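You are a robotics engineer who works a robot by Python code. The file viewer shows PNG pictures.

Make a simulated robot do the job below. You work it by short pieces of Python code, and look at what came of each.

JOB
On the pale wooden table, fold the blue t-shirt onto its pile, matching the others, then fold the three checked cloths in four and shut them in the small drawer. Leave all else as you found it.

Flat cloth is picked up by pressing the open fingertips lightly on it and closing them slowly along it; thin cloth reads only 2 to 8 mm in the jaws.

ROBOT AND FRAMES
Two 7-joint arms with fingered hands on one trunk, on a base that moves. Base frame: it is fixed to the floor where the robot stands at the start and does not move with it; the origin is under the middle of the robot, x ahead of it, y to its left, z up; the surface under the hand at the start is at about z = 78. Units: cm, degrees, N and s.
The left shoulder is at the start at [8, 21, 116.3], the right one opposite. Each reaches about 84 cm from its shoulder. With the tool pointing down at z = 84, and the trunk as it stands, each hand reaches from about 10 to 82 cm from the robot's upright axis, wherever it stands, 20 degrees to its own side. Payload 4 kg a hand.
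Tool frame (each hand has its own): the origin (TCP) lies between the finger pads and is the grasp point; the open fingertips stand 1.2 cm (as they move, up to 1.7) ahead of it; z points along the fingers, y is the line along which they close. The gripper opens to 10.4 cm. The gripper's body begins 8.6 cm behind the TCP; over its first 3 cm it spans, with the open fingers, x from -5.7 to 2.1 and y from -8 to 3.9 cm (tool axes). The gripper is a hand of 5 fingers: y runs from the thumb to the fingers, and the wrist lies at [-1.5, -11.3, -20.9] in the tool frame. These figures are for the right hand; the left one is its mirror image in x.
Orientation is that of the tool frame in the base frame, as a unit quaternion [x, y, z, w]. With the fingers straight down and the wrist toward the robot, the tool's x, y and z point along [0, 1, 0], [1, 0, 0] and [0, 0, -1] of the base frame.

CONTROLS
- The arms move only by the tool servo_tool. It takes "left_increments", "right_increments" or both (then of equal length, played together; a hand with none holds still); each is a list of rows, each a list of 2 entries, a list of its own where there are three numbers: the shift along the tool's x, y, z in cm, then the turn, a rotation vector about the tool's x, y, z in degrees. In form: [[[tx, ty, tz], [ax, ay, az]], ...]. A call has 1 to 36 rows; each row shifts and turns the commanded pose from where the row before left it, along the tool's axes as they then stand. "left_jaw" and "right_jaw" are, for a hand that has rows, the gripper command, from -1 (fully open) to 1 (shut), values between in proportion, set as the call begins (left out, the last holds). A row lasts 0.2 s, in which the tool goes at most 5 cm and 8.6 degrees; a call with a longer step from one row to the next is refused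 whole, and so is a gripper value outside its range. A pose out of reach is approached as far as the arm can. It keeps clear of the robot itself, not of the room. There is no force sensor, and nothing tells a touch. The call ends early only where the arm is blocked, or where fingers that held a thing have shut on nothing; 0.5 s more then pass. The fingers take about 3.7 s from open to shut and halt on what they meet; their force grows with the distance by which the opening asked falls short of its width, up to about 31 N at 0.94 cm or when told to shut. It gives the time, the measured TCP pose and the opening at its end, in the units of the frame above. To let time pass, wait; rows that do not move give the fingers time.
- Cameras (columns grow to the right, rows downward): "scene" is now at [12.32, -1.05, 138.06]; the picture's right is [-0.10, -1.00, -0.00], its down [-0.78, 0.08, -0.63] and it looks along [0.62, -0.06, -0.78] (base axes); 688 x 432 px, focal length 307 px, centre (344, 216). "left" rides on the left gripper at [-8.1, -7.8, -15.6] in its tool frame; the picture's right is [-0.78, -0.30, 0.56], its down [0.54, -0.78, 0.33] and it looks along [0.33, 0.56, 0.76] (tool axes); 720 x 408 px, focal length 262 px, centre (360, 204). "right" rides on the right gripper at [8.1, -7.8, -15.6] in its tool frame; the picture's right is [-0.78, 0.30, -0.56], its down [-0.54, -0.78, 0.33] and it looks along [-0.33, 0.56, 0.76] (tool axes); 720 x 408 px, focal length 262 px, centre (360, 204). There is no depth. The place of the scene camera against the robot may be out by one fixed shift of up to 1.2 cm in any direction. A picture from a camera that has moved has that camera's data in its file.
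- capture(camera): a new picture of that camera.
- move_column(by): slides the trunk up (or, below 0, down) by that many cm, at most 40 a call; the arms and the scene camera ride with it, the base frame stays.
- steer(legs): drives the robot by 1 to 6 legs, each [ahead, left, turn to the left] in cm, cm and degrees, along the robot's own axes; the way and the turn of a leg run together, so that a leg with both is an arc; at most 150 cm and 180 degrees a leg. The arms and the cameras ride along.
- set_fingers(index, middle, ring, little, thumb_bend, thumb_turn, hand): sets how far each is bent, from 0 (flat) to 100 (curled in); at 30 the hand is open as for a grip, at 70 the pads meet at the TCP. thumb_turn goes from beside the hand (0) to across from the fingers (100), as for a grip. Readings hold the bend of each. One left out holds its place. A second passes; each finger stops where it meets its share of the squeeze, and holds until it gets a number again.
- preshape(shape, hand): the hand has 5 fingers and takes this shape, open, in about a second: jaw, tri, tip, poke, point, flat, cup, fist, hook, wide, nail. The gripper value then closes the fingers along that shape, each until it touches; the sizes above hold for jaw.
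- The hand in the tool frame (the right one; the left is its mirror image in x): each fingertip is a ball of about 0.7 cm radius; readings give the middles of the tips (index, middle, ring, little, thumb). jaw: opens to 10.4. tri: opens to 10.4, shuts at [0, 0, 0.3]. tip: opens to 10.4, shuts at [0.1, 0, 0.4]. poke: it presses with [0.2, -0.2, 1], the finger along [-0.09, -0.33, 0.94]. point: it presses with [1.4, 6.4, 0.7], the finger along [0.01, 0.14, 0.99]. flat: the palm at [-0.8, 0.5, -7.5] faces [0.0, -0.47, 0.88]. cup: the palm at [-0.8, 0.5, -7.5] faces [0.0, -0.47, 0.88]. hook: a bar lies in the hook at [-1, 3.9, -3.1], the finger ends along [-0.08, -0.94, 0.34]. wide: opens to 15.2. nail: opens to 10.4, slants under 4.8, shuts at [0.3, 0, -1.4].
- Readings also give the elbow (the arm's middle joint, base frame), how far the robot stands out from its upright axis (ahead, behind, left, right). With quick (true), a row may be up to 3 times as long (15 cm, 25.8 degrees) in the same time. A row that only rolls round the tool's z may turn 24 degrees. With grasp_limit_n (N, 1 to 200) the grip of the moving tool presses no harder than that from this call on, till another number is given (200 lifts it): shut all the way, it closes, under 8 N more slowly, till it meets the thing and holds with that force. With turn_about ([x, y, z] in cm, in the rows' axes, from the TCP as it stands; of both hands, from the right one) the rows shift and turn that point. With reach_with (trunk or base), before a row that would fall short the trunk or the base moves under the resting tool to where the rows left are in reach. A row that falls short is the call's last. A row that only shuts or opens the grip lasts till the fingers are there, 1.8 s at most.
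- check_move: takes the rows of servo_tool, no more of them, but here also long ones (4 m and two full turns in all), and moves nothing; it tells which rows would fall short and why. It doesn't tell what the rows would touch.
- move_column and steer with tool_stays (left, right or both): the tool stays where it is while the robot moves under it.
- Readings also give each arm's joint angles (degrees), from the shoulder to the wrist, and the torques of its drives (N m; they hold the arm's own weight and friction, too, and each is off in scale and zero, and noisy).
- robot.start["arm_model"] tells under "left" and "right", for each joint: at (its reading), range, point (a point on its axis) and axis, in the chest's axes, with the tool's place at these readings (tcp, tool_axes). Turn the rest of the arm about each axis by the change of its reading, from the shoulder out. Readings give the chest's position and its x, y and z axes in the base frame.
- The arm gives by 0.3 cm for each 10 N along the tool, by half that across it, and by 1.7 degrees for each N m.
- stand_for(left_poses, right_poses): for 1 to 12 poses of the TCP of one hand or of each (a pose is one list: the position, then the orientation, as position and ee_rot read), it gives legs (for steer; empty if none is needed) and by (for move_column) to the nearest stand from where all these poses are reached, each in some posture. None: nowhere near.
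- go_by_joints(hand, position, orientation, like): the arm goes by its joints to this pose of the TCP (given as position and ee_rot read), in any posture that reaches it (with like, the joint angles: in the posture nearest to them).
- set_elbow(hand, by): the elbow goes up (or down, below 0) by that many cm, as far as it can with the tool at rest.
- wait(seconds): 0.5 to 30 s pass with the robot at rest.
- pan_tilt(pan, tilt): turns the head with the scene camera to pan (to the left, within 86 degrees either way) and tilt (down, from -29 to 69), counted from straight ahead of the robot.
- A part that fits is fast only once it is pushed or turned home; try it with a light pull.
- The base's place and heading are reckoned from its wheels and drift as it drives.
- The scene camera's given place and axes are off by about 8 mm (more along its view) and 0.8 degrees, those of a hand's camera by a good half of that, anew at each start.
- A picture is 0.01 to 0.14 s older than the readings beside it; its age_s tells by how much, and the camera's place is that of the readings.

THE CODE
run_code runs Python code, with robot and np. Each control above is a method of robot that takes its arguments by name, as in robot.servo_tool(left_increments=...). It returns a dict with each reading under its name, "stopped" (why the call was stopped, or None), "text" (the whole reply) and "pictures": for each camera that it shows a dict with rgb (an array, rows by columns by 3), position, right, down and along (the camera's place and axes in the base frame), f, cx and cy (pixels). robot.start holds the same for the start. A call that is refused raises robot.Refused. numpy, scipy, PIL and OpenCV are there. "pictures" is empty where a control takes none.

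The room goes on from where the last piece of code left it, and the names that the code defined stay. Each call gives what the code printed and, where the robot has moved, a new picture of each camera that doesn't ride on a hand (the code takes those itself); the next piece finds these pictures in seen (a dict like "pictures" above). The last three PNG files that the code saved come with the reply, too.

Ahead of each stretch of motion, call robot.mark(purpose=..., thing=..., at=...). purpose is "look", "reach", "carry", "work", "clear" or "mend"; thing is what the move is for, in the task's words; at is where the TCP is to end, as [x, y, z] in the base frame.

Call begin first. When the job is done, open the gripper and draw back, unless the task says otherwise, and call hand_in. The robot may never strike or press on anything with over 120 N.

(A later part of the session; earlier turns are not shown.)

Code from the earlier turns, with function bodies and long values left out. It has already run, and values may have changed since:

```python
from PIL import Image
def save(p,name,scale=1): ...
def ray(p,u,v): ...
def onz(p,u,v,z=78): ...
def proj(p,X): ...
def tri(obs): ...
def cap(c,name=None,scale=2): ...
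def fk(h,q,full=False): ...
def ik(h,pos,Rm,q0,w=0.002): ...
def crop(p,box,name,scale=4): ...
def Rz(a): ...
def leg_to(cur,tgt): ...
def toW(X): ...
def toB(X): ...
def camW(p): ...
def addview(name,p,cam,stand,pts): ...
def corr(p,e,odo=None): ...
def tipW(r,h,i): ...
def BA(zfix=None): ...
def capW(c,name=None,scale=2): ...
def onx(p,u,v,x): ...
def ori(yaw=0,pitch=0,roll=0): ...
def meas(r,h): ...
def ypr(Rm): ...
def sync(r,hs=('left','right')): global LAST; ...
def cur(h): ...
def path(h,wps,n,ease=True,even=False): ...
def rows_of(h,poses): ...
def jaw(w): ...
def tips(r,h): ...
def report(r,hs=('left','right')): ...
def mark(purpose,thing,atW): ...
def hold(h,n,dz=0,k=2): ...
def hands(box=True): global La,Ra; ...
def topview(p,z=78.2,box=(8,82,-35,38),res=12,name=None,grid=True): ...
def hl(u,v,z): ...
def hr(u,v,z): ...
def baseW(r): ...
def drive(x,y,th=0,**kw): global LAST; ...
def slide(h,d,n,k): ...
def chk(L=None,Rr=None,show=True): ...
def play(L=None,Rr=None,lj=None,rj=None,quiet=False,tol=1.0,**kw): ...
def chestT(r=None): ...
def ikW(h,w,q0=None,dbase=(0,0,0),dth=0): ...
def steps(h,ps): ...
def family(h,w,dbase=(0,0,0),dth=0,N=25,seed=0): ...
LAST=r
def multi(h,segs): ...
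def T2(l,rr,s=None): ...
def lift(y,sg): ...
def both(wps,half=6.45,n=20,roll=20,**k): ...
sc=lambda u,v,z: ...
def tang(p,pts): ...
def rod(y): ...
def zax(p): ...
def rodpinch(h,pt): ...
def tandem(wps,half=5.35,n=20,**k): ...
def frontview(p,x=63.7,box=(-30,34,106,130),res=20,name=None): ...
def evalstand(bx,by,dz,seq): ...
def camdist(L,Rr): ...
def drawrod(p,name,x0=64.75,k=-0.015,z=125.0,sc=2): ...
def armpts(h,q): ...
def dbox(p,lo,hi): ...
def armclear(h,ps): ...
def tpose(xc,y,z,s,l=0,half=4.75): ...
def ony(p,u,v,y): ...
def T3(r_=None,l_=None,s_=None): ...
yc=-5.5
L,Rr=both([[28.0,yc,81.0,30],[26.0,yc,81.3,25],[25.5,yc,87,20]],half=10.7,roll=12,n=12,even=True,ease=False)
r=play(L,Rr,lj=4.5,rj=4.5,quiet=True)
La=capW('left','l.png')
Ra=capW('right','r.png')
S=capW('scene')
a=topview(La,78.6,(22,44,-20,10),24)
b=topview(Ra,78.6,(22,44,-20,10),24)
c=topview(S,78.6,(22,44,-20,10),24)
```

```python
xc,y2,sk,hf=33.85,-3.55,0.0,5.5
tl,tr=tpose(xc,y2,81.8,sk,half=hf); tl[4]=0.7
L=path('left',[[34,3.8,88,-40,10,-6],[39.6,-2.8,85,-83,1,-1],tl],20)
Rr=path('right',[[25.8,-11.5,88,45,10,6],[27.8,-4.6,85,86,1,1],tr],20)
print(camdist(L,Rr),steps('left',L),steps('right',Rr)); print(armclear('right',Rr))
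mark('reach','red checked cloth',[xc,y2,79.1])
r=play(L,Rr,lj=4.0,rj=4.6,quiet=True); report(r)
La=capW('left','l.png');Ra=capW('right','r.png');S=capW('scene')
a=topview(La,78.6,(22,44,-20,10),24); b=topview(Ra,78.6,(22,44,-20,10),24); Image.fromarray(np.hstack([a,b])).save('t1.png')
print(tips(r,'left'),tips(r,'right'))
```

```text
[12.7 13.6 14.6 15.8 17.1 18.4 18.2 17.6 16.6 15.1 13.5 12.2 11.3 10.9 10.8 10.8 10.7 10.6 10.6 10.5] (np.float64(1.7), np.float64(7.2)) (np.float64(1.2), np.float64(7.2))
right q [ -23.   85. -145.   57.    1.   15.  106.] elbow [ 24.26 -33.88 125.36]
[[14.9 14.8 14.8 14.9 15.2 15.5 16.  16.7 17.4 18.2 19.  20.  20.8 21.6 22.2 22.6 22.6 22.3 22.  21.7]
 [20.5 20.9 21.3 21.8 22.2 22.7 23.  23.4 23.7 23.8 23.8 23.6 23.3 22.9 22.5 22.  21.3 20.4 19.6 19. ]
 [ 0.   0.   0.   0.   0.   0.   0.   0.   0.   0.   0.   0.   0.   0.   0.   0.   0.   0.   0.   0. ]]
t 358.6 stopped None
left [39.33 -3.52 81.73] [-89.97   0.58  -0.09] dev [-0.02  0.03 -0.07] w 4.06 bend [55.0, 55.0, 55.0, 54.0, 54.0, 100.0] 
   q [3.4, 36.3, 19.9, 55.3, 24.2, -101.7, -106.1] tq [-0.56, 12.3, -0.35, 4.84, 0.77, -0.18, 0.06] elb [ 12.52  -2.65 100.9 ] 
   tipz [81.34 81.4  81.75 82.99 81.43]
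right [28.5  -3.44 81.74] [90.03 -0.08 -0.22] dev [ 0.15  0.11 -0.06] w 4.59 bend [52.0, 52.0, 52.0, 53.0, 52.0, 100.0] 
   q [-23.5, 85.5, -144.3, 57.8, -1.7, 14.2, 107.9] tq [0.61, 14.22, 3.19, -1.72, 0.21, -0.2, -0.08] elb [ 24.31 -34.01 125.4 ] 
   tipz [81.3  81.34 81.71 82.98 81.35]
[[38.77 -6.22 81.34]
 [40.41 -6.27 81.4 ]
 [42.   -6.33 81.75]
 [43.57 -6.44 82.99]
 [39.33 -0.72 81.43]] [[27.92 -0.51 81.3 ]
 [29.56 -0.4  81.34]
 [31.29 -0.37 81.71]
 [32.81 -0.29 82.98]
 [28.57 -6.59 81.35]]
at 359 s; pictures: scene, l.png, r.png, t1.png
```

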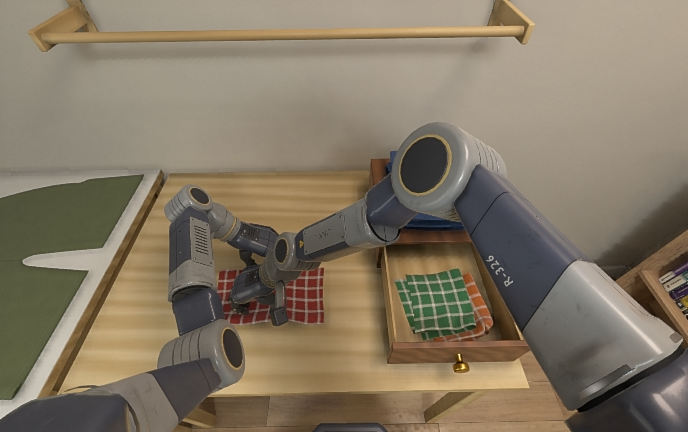

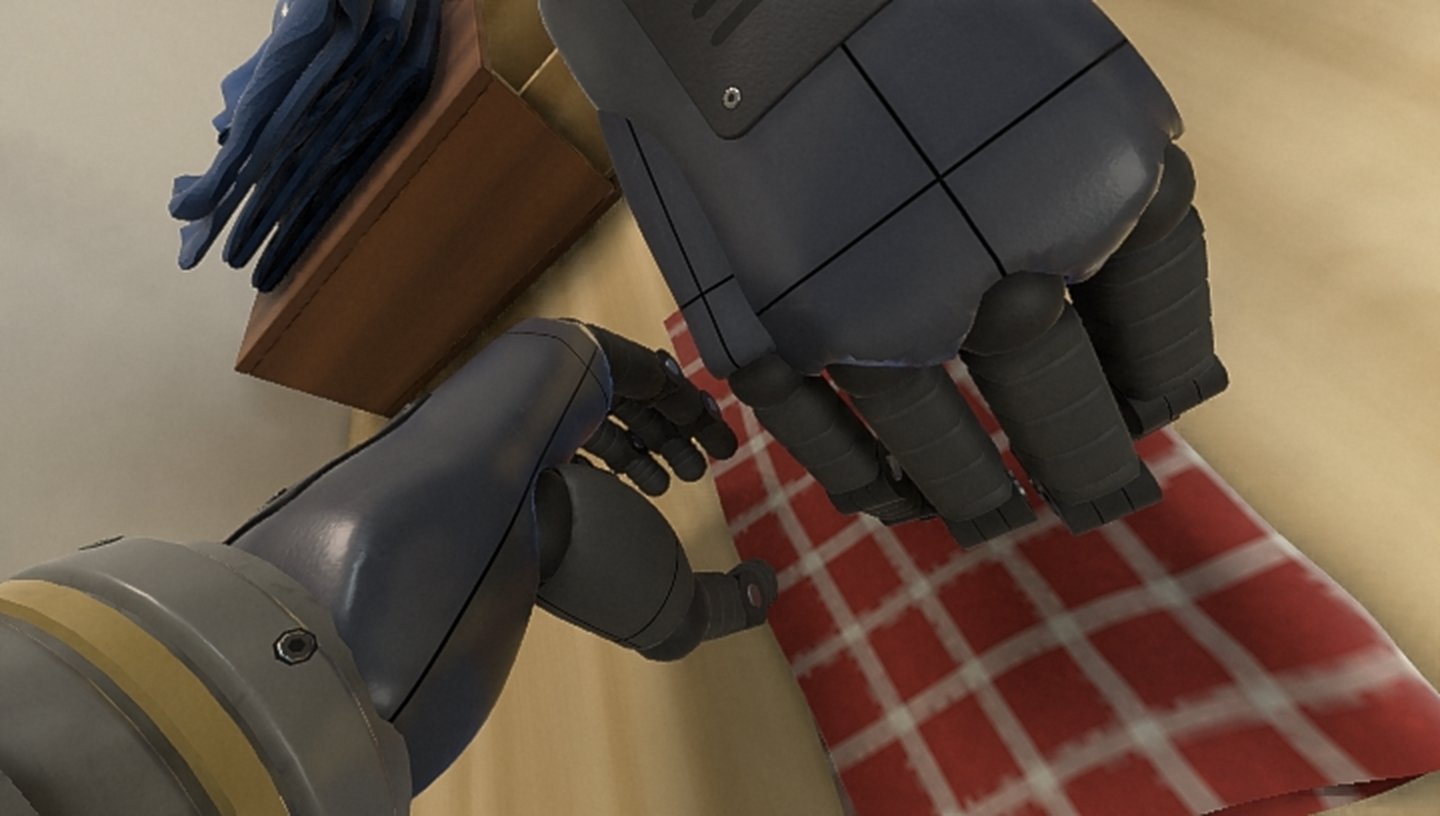

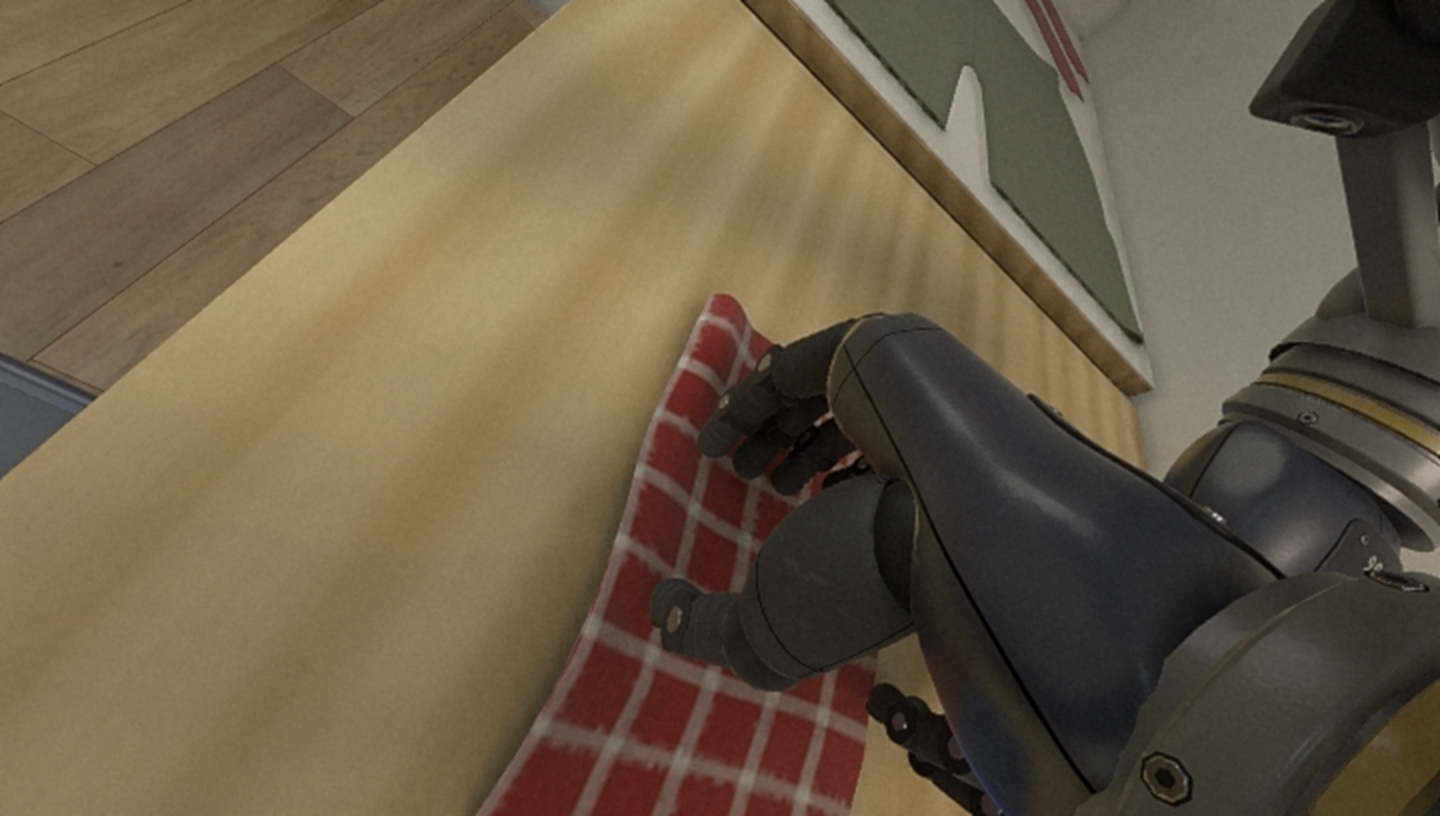

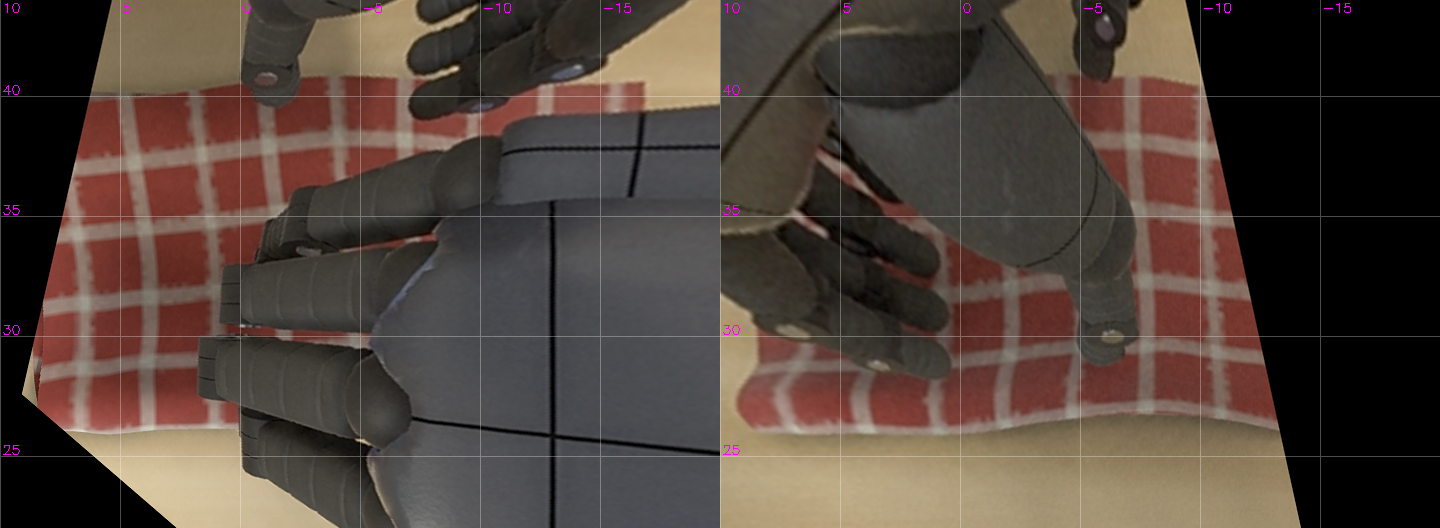

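```python
wp=[[xc,y2,79.1,0,0],[xc,y2,84,0,0],[33.2,-5,91,0,0],[31,-13,97,0,0],[29.6,-23,97,0,0],[29.1,-33,95,0,0],[29.1,-39.5,90,0,0],[29.1,-43.5,86,0,0],[29.1,-47,84.3,-5,-5],[29.1,-49,85,-5,-8],[29,-46,98,0,-4]]
L,Rr=tandem(wp,half=hf,n=36,ease=False); print(steps('left',L),steps('right',Rr)); print(chk(L,Rr))
q=np.array(LAST['right_joint angles'])
for w in Rr[::2]:
    q,e=ikW('right',w,q); print(np.round(w),np.round(q),round(e,2),np.round(armpts('right',q)[3]))
```

```text
(np.float64(3.4), np.float64(3.9)) (np.float64(3.2), np.float64(4.5))
every row is in reach
True
[28. -4. 79. 90.  0.  0.] [ -23.   80. -143.   53.   -2.   15.  105.] 0.0 [ 24. -34. 123.]
[28. -4. 83. 90.  0.  0.] [ -23.   87. -144.   60.   -1.   14.  108.] 0.0 [ 25. -34. 126.]
[28. -4. 88. 90.  0.  0.] [ -21.   96. -145.   67.   -2.   15.  113.] 0.0 [ 24. -35. 131.]
[28. -5. 92. 90.  0.  0.] [ -19.  104. -145.   75.   -1.   14.  114.] 0.0 [ 24. -36. 135.]
[27. -8. 95. 90.  0.  0.] [ -14.  111. -143.   85.   -1.   14.  114.] 0.0 [ 23. -39. 138.]
[ 26. -13.  97.  90.   0.   0.] [  -6.  116. -141.   94.   -1.   13.  112.] 0.0 [ 23. -43. 141.]
[ 25. -17.  97.  90.   0.   0.] [   3.  116. -139.  101.   -3.   11.  108.] 0.0 [ 23. -47. 141.]
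[ 24. -21.  97.  90.   0.   0.] [  13.  117. -137.  107.   -5.   12.  104.] 0.0 [ 22. -52. 141.]
[ 24. -26.  97.  90.   0.   0.] [  22.  116. -136.  110.   -8.   14.   98.] 0.0 [ 20. -56. 141.]
[ 24. -30.  96.  90.   0.   0.] [  32.  114. -136.  112.  -10.   16.   93.] 0.0 [ 19. -60. 140.]
[ 24. -34.  94.  90.   0.   0.] [  39.  111. -137.  111.  -13.   20.   87.] 0.0 [ 17. -63. 138.]
[ 24. -38.  91.  90.   0.   0.] [  45.  106. -139.  108.  -16.   22.   81.] 0.0 [ 16. -66. 136.]
[ 24. -41.  88.  90.   0.   0.] [  50.  100. -142.  103.  -19.   24.   75.] 0.0 [ 15. -68. 133.]
[ 24. -44.  85.  89.  -1.   0.] [  53.   95. -144.   98.  -20.   26.   71.] 0.0 [ 13. -69. 131.]
[ 24. -48.  84.  85.  -7.   0.] [  54.   96. -145.   99.  -29.   23.   81.] 0.0 [ 13. -69. 131.]
[ 24. -48.  86.  85.  -8.   0.] [  55.  101. -144.  101.  -29.   25.   82.] 0.0 [ 12. -69. 133.]
[ 24. -48.  90.  86.  -7.   0.] [  56.  106. -141.  104.  -28.   28.   83.] 0.0 [ 11. -69. 136.]
[ 24. -47.  95.  89.  -6.   0.] [  59.  113. -135.  108.  -24.   34.   83.] 0.0 [  9. -69. 139.]
at 359 s; pictures: scene
```

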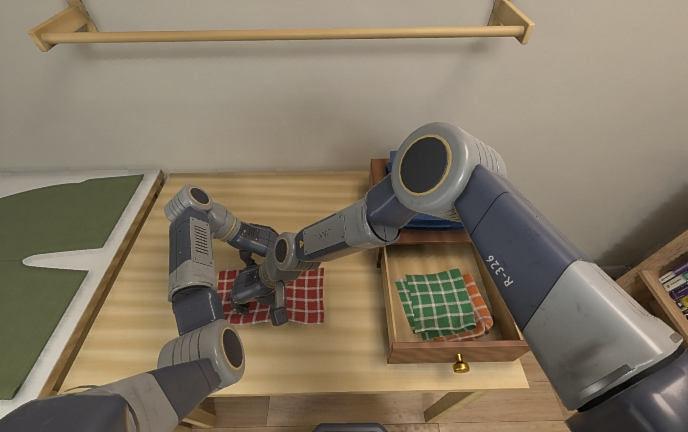

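```python
xc,hf=33.72,5.6
tl,tr=tpose(xc,y2,79.15,sk,half=hf); tl[4]=0.7
r=play(path('left',[tl],5),path('right',[tr],5),quiet=True); report(r)
r=play(hold('left',9,-0.03),hold('right',9,-0.03),lj=0,rj=0,quiet=True); report(r)
La=capW('left','l.png');Ra=capW('right','r.png');S=capW('scene')
a=topview(La,78.6,(22,44,-20,10),24); b=topview(S,78.6,(22,44,-20,10),24); Image.fromarray(np.hstack([a,b])).save('t1.png')
print(tips(r,'left'),tips(r,'right'))
```

```text
t 359.9 stopped None
left [39.36 -3.6  79.37] [-89.97   0.51   0.06] dev [ 0.04 -0.05  0.22] w 4.09 bend [55.0, 55.0, 55.0, 54.0, 54.0, 100.0] 
   q [4.0, 36.0, 19.6, 50.9, 24.1, -97.7, -108.4] tq [-0.68, 9.3, -0.54, 3.61, 0.38, -0.2, -0.04] elb [ 12.29  -2.46 100.8 ] 
   tipz [78.97 79.04 79.4  80.64 79.08]
right [28.3  -3.33 79.29] [90.03  0.03 -0.25] dev [0.18 0.22 0.14] w 4.59 bend [53.0, 52.0, 52.0, 53.0, 52.0, 100.0] 
   q [-24.1, 80.8, -143.3, 53.6, -2.1, 14.3, 105.9] tq [0.64, 12.44, 2.53, -1.45, 0.07, -0.09, -0.14] elb [ 24.08 -33.82 123.  ] 
   tipz [78.86 78.9  79.26 80.54 78.9 ]
t 364.3 stopped None
left [39.38 -3.54 79.42] [-89.97   0.62   0.02] dev [0.06 0.01 0.3 ] w 0.0 bend [67.0, 71.0, 72.0, 72.0, 69.0, 100.0] 
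   q [4.2, 36.3, 19.5, 50.5, 24.0, -97.8, -108.5] tq [-0.7, 9.29, -0.78, 3.24, 0.16, 0.34, -0.09] elb [ 12.43  -2.45 100.9 ] 
   tipz [78.97 79.11 79.46 80.68 79.18]
right [28.41 -3.31 79.42] [90.03  0.14 -0.29] dev [0.29 0.24 0.3 ] w 0.0 bend [70.0, 71.0, 71.0, 72.0, 68.0, 100.0] 
   q [-24.0, 80.9, -143.2, 53.5, -2.1, 14.4, 105.8] tq [-0.07, 11.3, 1.93, 0.07, 0.06, 0.14, -0.08] elb [ 24.08 -33.82 123.  ] 
   tipz [79.01 79.06 79.32 80.63 79.15]
[[38.77 -4.16 78.97]
 [40.63 -3.62 79.11]
 [42.16 -3.61 79.46]
 [43.77 -3.76 80.68]
 [38.98 -2.74 79.18]] [[27.81 -2.85 79.01]
 [29.53 -2.88 79.06]
 [31.22 -3.12 79.32]
 [32.66 -3.19 80.63]
 [28.48 -4.41 79.15]]
at 364 s; pictures: scene, l.png, r.png, t1.png
```

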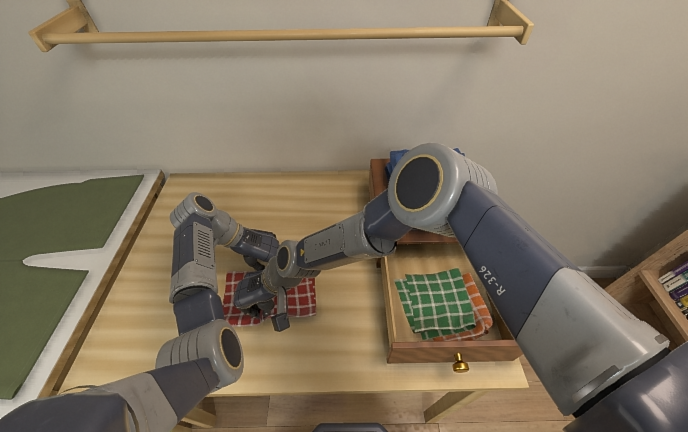

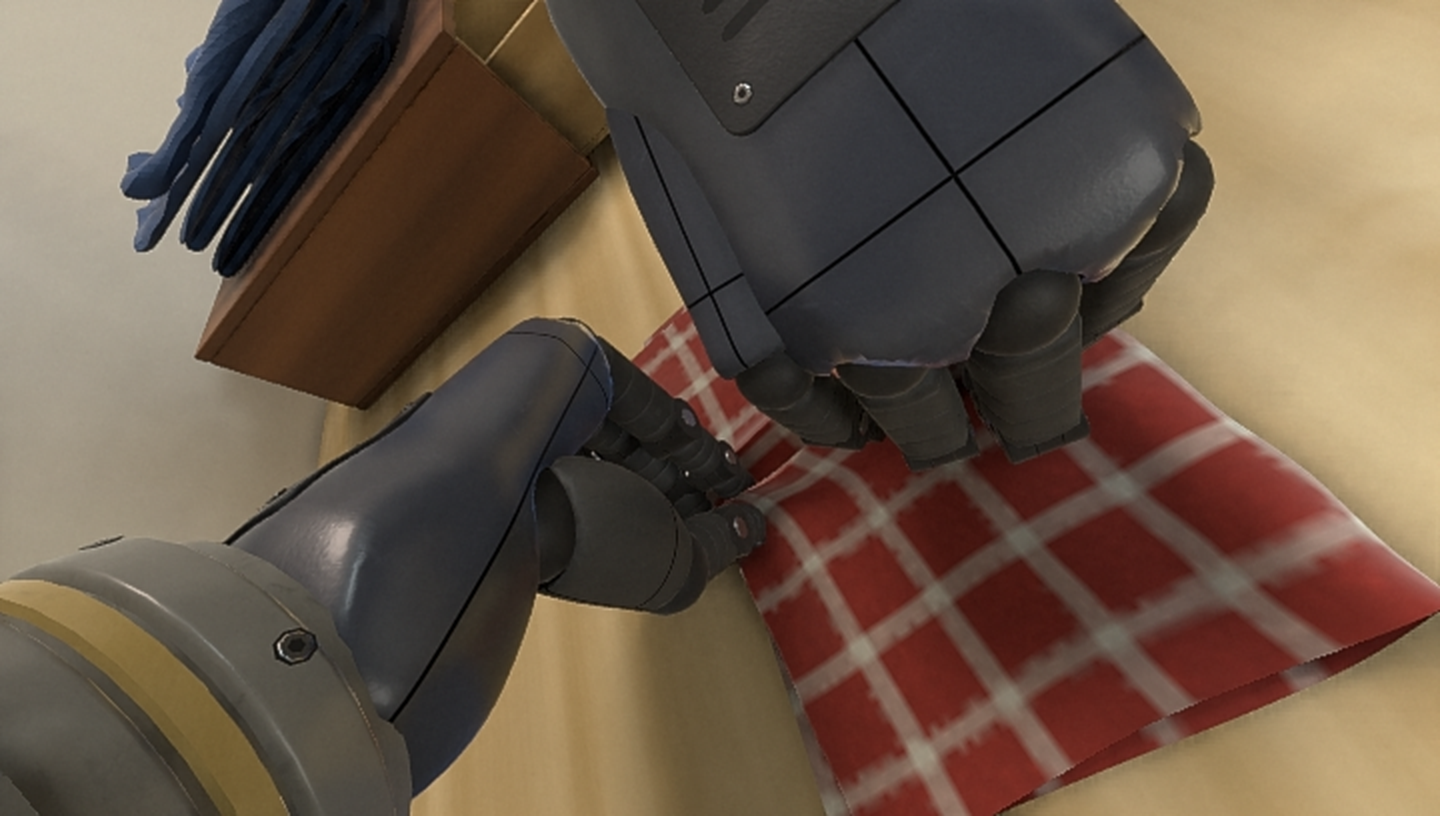

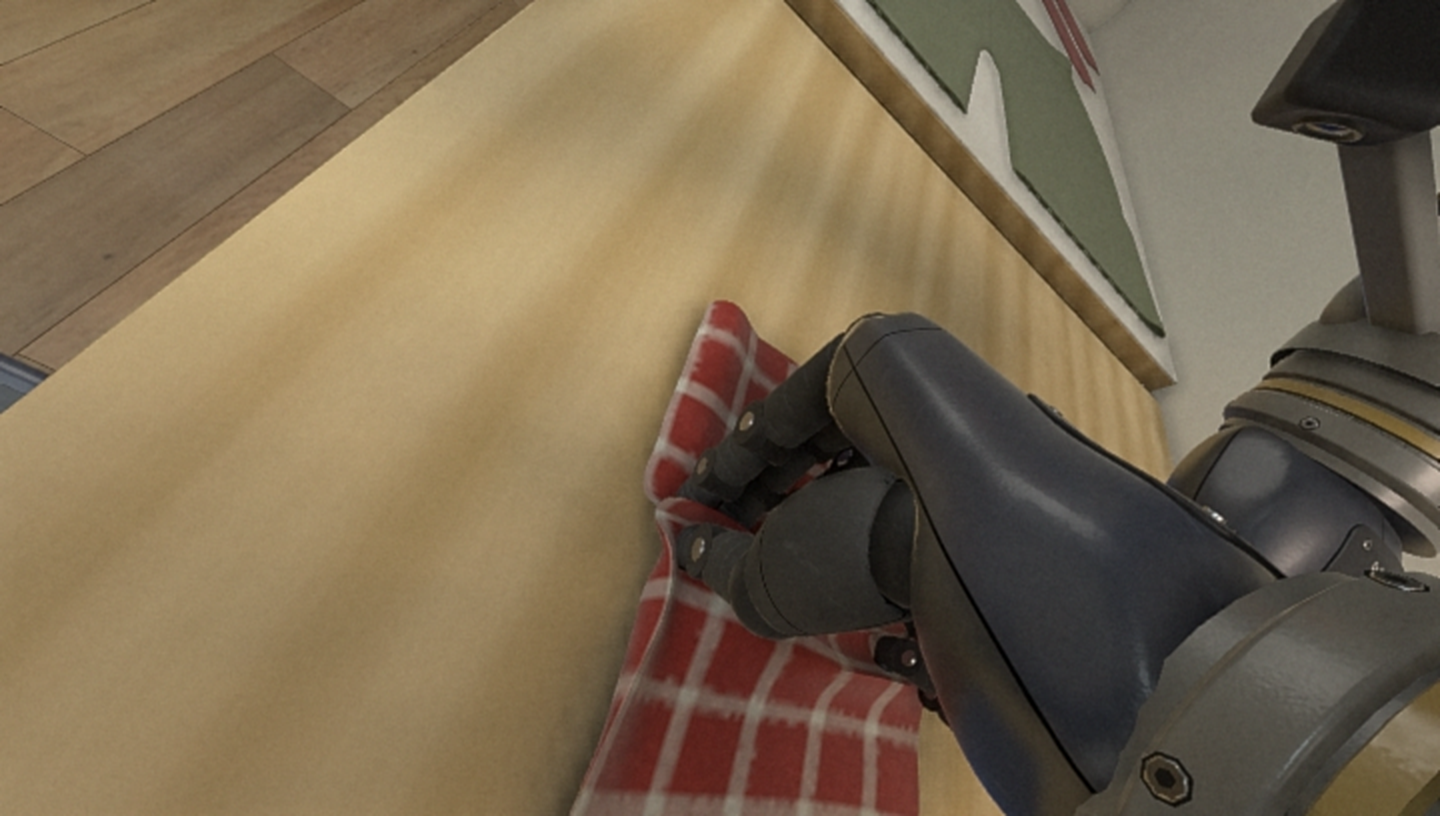

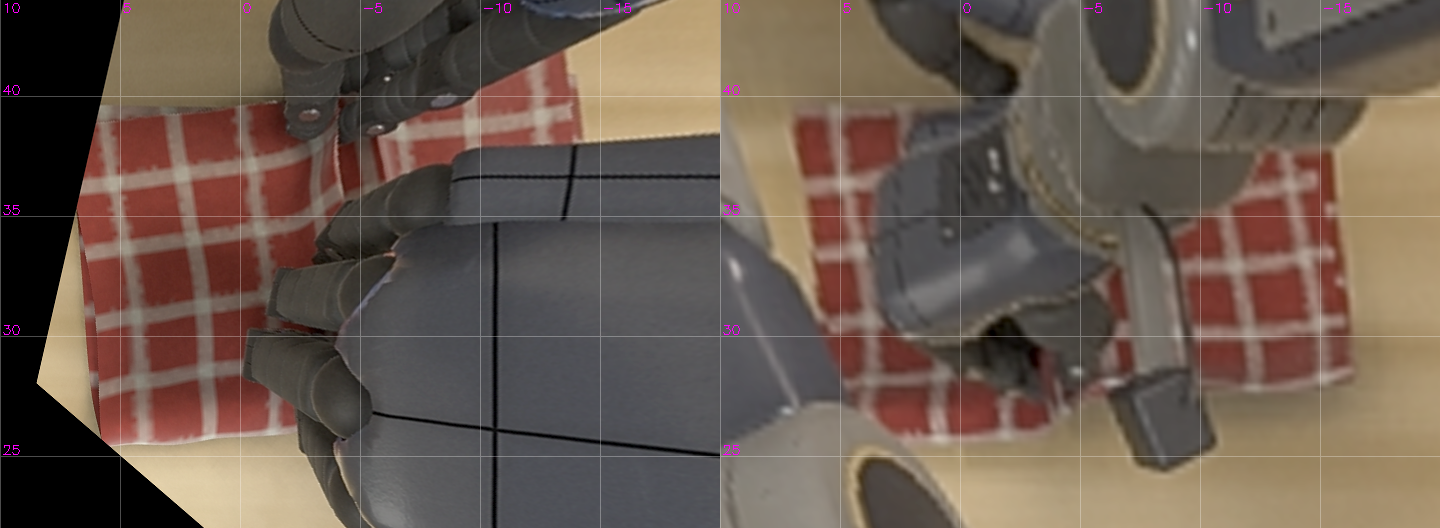

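```python
mark('work','red checked cloth',[31,-13,97])
L,Rr=tandem([[xc,y2,84,0,0],[33.2,-5,91,0,0],[31,-13,97,0,0]],half=5.5,n=15)
r=play(L,Rr,quiet=True); report(r)
La=capW('left','l.png');Ra=capW('right','r.png');S=capW('scene'); crop(La,(345,190,570,325),'c1.png',6)
```

```text
t 371.0 stopped None
left [ 36.55 -13.02  97.  ] [-89.97   0.07  -0.15] dev [ 0.05 -0.02  0.  ] w 0.0 bend [66.0, 72.0, 72.0, 72.0, 69.0, 100.0] 
   q [0.6, 37.4, 1.5, 82.8, 40.6, -115.0, -72.5] tq [-0.25, 11.05, 0.7, 4.57, 0.67, 0.42, 0.0] elb [ 12.9   -2.83 101.2 ] 
   tipz [96.48 96.65 97.03 98.25 96.8 ]
right [ 25.67 -12.93  96.97] [90.03  0.03 -0.25] dev [ 0.17  0.07 -0.03] w 0.0 bend [70.0, 71.0, 71.0, 72.0, 68.0, 100.0] 
   q [3.3, 41.4, -53.6, 94.7, -126.5, 83.7, 154.1] tq [0.29, 9.19, 2.84, 5.96, 0.36, -0.51, -0.04] elb [ 15.21 -47.64 103.  ] 
   tipz [96.56 96.61 96.87 98.18 96.7 ]
at 372 s; pictures: scene, l.png, r.png, c1.png
```

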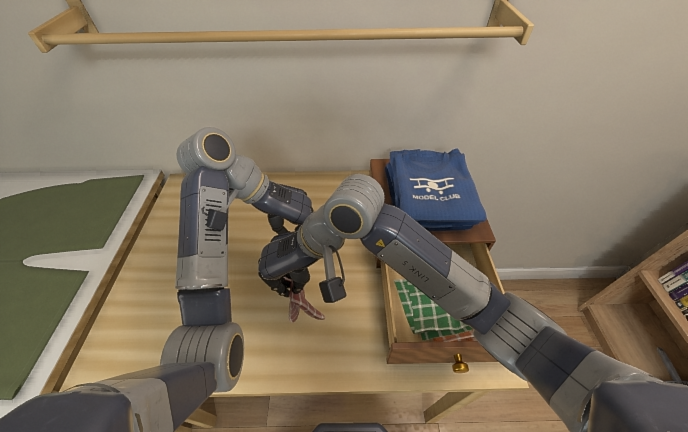

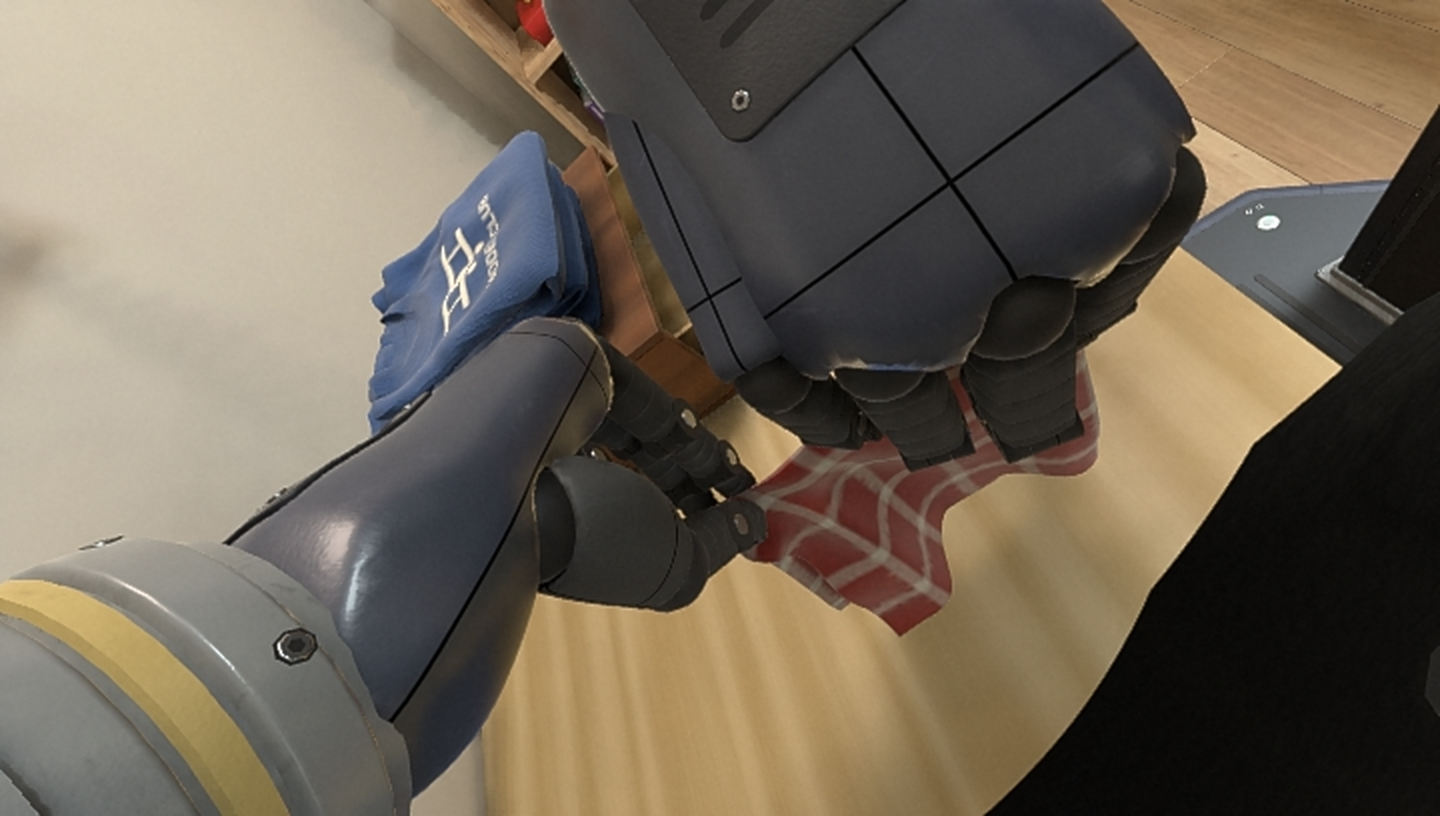

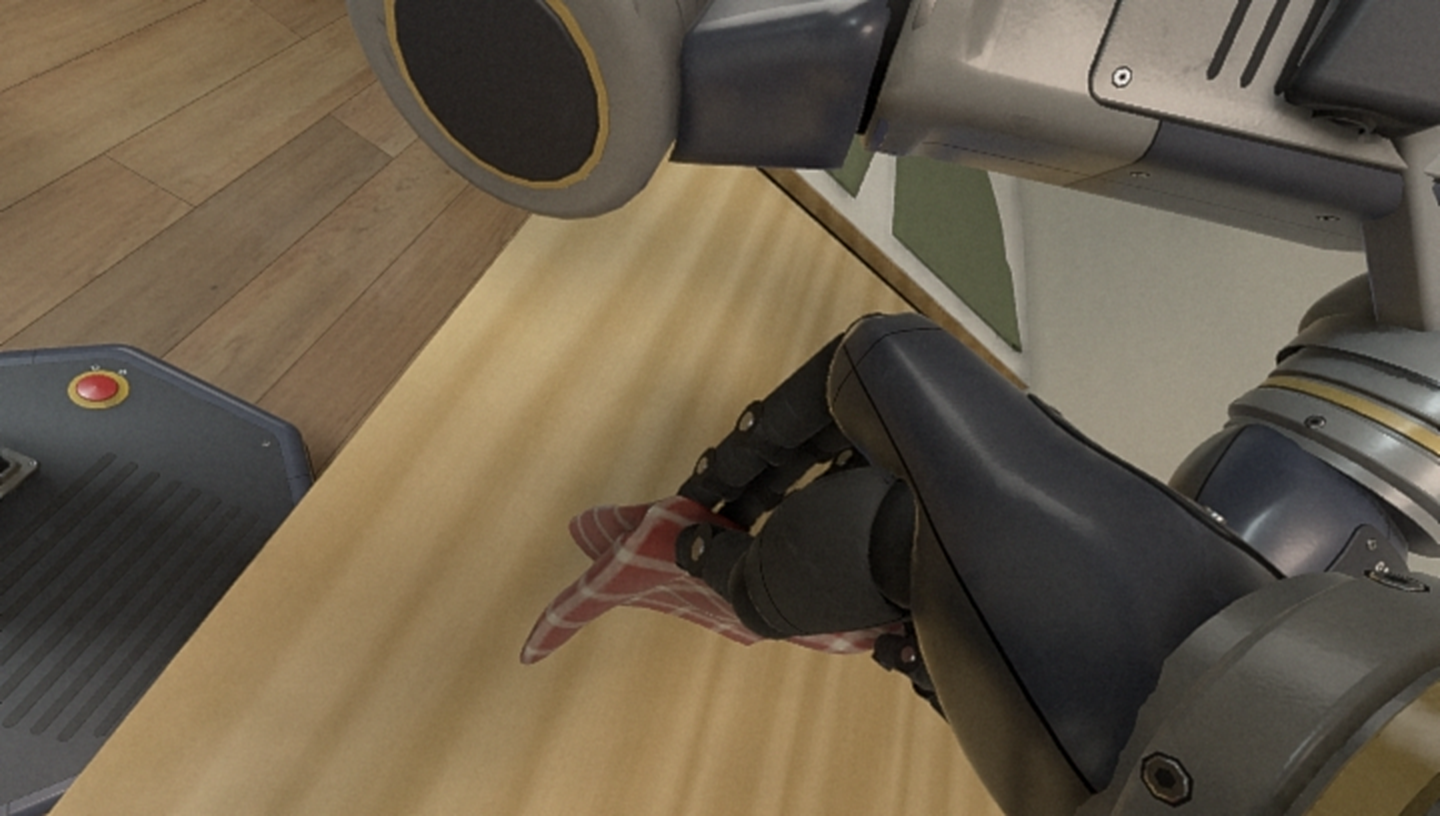

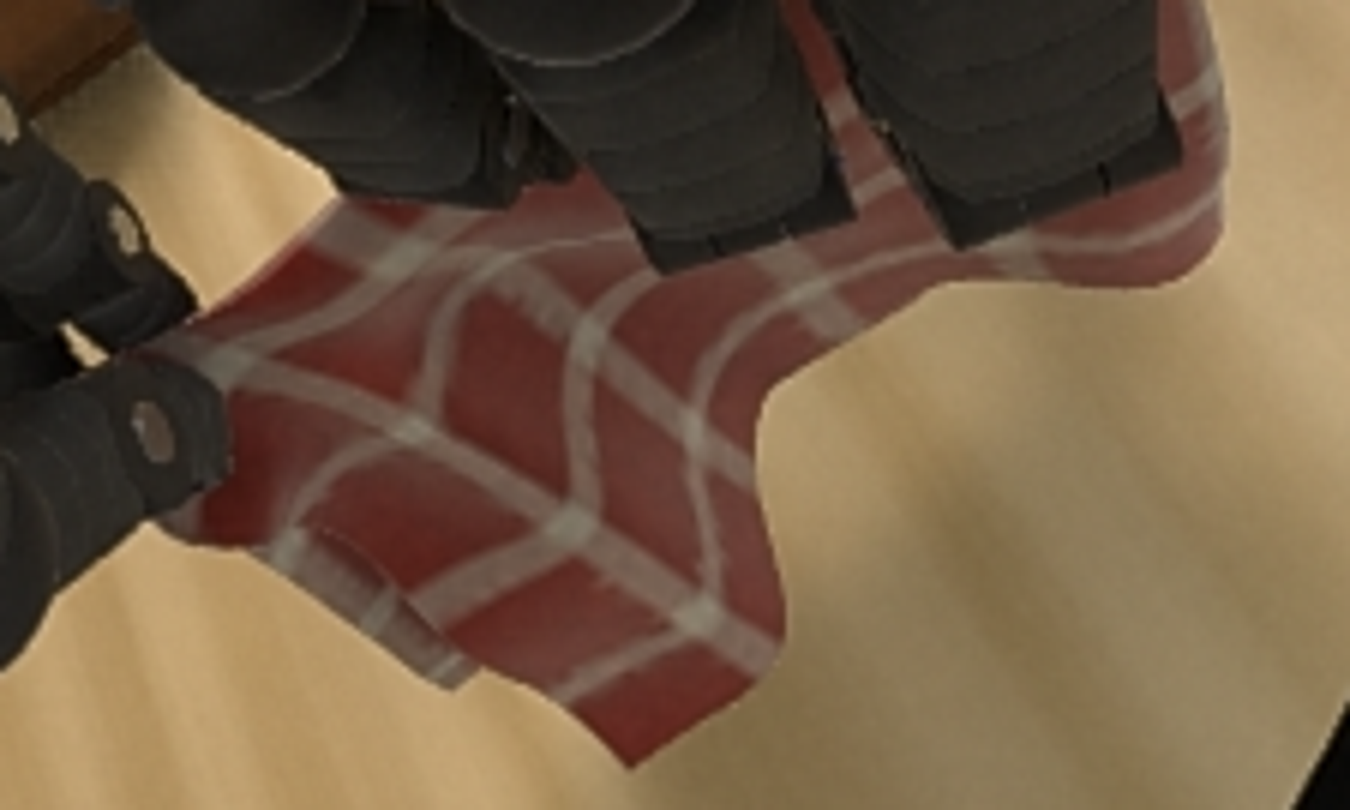

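```python
wp=[[29.6,-23,97,0,0],[29.0,-33,94.5,0,0],[29.0,-39.5,89.5,0,0],[29.0,-43.5,85.8,-2,0],[29.0,-47.0,84.0,-4,-4]]
L,Rr=tandem(wp,half=5.55,n=27); print(steps('left',L),steps('right',Rr),chk(L,Rr)); print(armclear('right',Rr))
q=np.array(LAST['right_joint angles'])
for w in Rr[::3]:
    q,e=ikW('right',w,q); print(np.round(w),np.round(q),round(e,2),np.round(armpts('right',q)[3]))
L2_,R2_=tandem(wp+[[29,-49.3,84.6,-3,-8],[29,-49,88,-2,-7],[29,-46,98,0,-4]],half=5.55,n=36); print(chk(L2_,R2_))
```

```text
every row is in reach
(np.float64(2.0), np.float64(1.1)) (np.float64(2.0), np.float64(1.1)) True
right q [  67.   10.  -50.   97. -138.  108.   88.] elbow [ -3.43 -49.18  96.57]
[[14.3 14.1 14.  13.8 13.7 13.7 13.8 14.  14.4 14.9 15.5 16.1 16.5 16.8 16.9 16.8 16.6 16.2 15.4 14.2 13.2 12.4 11.8 11.5 11.2 11.1 11. ]
 [24.7 24.4 24.1 23.7 23.4 23.  22.7 22.4 22.2 22.  22.  22.1 22.3 22.5 22.8 23.1 23.4 23.5 23.4 23.3 23.1 22.9 22.5 22.2 21.9 21.8 21.7]
 [ 0.   0.   0.   0.   0.   0.   0.   0.   0.   0.   0.   0.   0.   0.   0.   0.   0.   0.   0.   0.   0.   0.   0.   0.   0.   0.   0. ]]
[ 25. -14.  97.  90.   0.   0.] [   5.   41.  -54.   96. -126.   84.  153.] 0.0 [ 15. -48. 103.]
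[ 25. -16.  97.  90.   0.   0.] [  10.   38.  -54.  100. -126.   87.  151.] 0.0 [ 13. -49. 102.]
[ 24. -20.  97.  90.   0.   0.] [  18.   33.  -54.  105. -125.   92.  147.] 0.0 [ 11. -51. 101.]
[ 24. -25.  97.  90.   0.   0.] [  28.   29.  -54.  110. -124.   98.  140.] 0.0 [  7. -53.  99.]
[ 23. -31.  95.  90.   0.   0.] [  40.   22.  -53.  112. -124.  104.  128.] 0.0 [  3. -53.  98.]
[ 23. -36.  93.  90.   0.   0.] [  50.   17.  -52.  109. -126.  108.  114.] 0.0 [ -0. -52.  97.]
[ 23. -40.  89.  90.   0.   0.] [  58.   12.  -51.  104. -130.  110.  101.] 0.0 [ -2. -50.  97.]
[ 23. -43.  86.  88.   0.   0.] [  63.   10.  -49.  100. -133.  109.   92.] 0.0 [ -3. -49.  97.]
[ 23. -46.  84.  87.  -2.   0.] [  65.   10.  -48.   98. -136.  108.   89.] 0.0 [ -3. -49.  97.]
every row is in reach
True
at 372 s; pictures: scene
```

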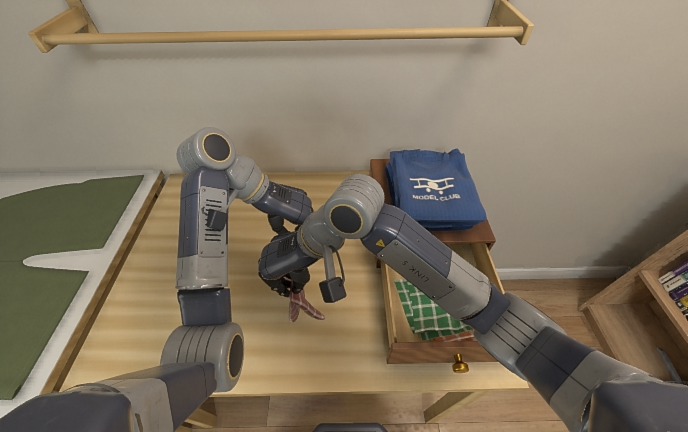

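```python
mark('carry','red checked cloth',[29,-47,84])
r=play(L,Rr,quiet=True); report(r)
La=capW('left','l.png');Ra=capW('right','r.png');S=capW('scene')
a=topview(La,81.5,(17,43,-58,-31),26); b=topview(S,81.5,(17,43,-58,-31),26); Image.fromarray(np.hstack([a,b])).save('t1.png')
```

```text
t 378.1 stopped None
left [ 34.55 -47.39  84.02] [-94.17   3.92  -0.17] dev [0.01 0.   0.02] w 0.0 bend [66.0, 72.0, 72.0, 72.0, 69.0, 100.0] 
   q [-36.1, 49.3, -6.3, 35.2, 41.6, -63.2, -65.4] tq [0.28, 14.74, 0.25, 6.48, 0.58, 0.67, 0.0] elb [ 13.78 -15.39 105.2 ] 
   tipz [83.55 83.67 84.06 85.28 83.78]
right [ 23.49 -46.5   83.92] [85.83 -3.84  0.03] dev [ 0.03  0.11 -0.08] w 0.0 bend [70.0, 71.0, 71.0, 72.0, 68.0, 100.0] 
   q [67.3, 9.5, -50.2, 98.1, -138.3, 107.8, 88.3] tq [1.03, 3.22, 0.83, 7.43, 0.48, 0.21, -0.04] elb [ -3.56 -48.95  96.5 ] 
   tipz [83.4  83.52 83.8  85.1  83.72]
at 378 s; pictures: scene, l.png, r.png, t1.png
```

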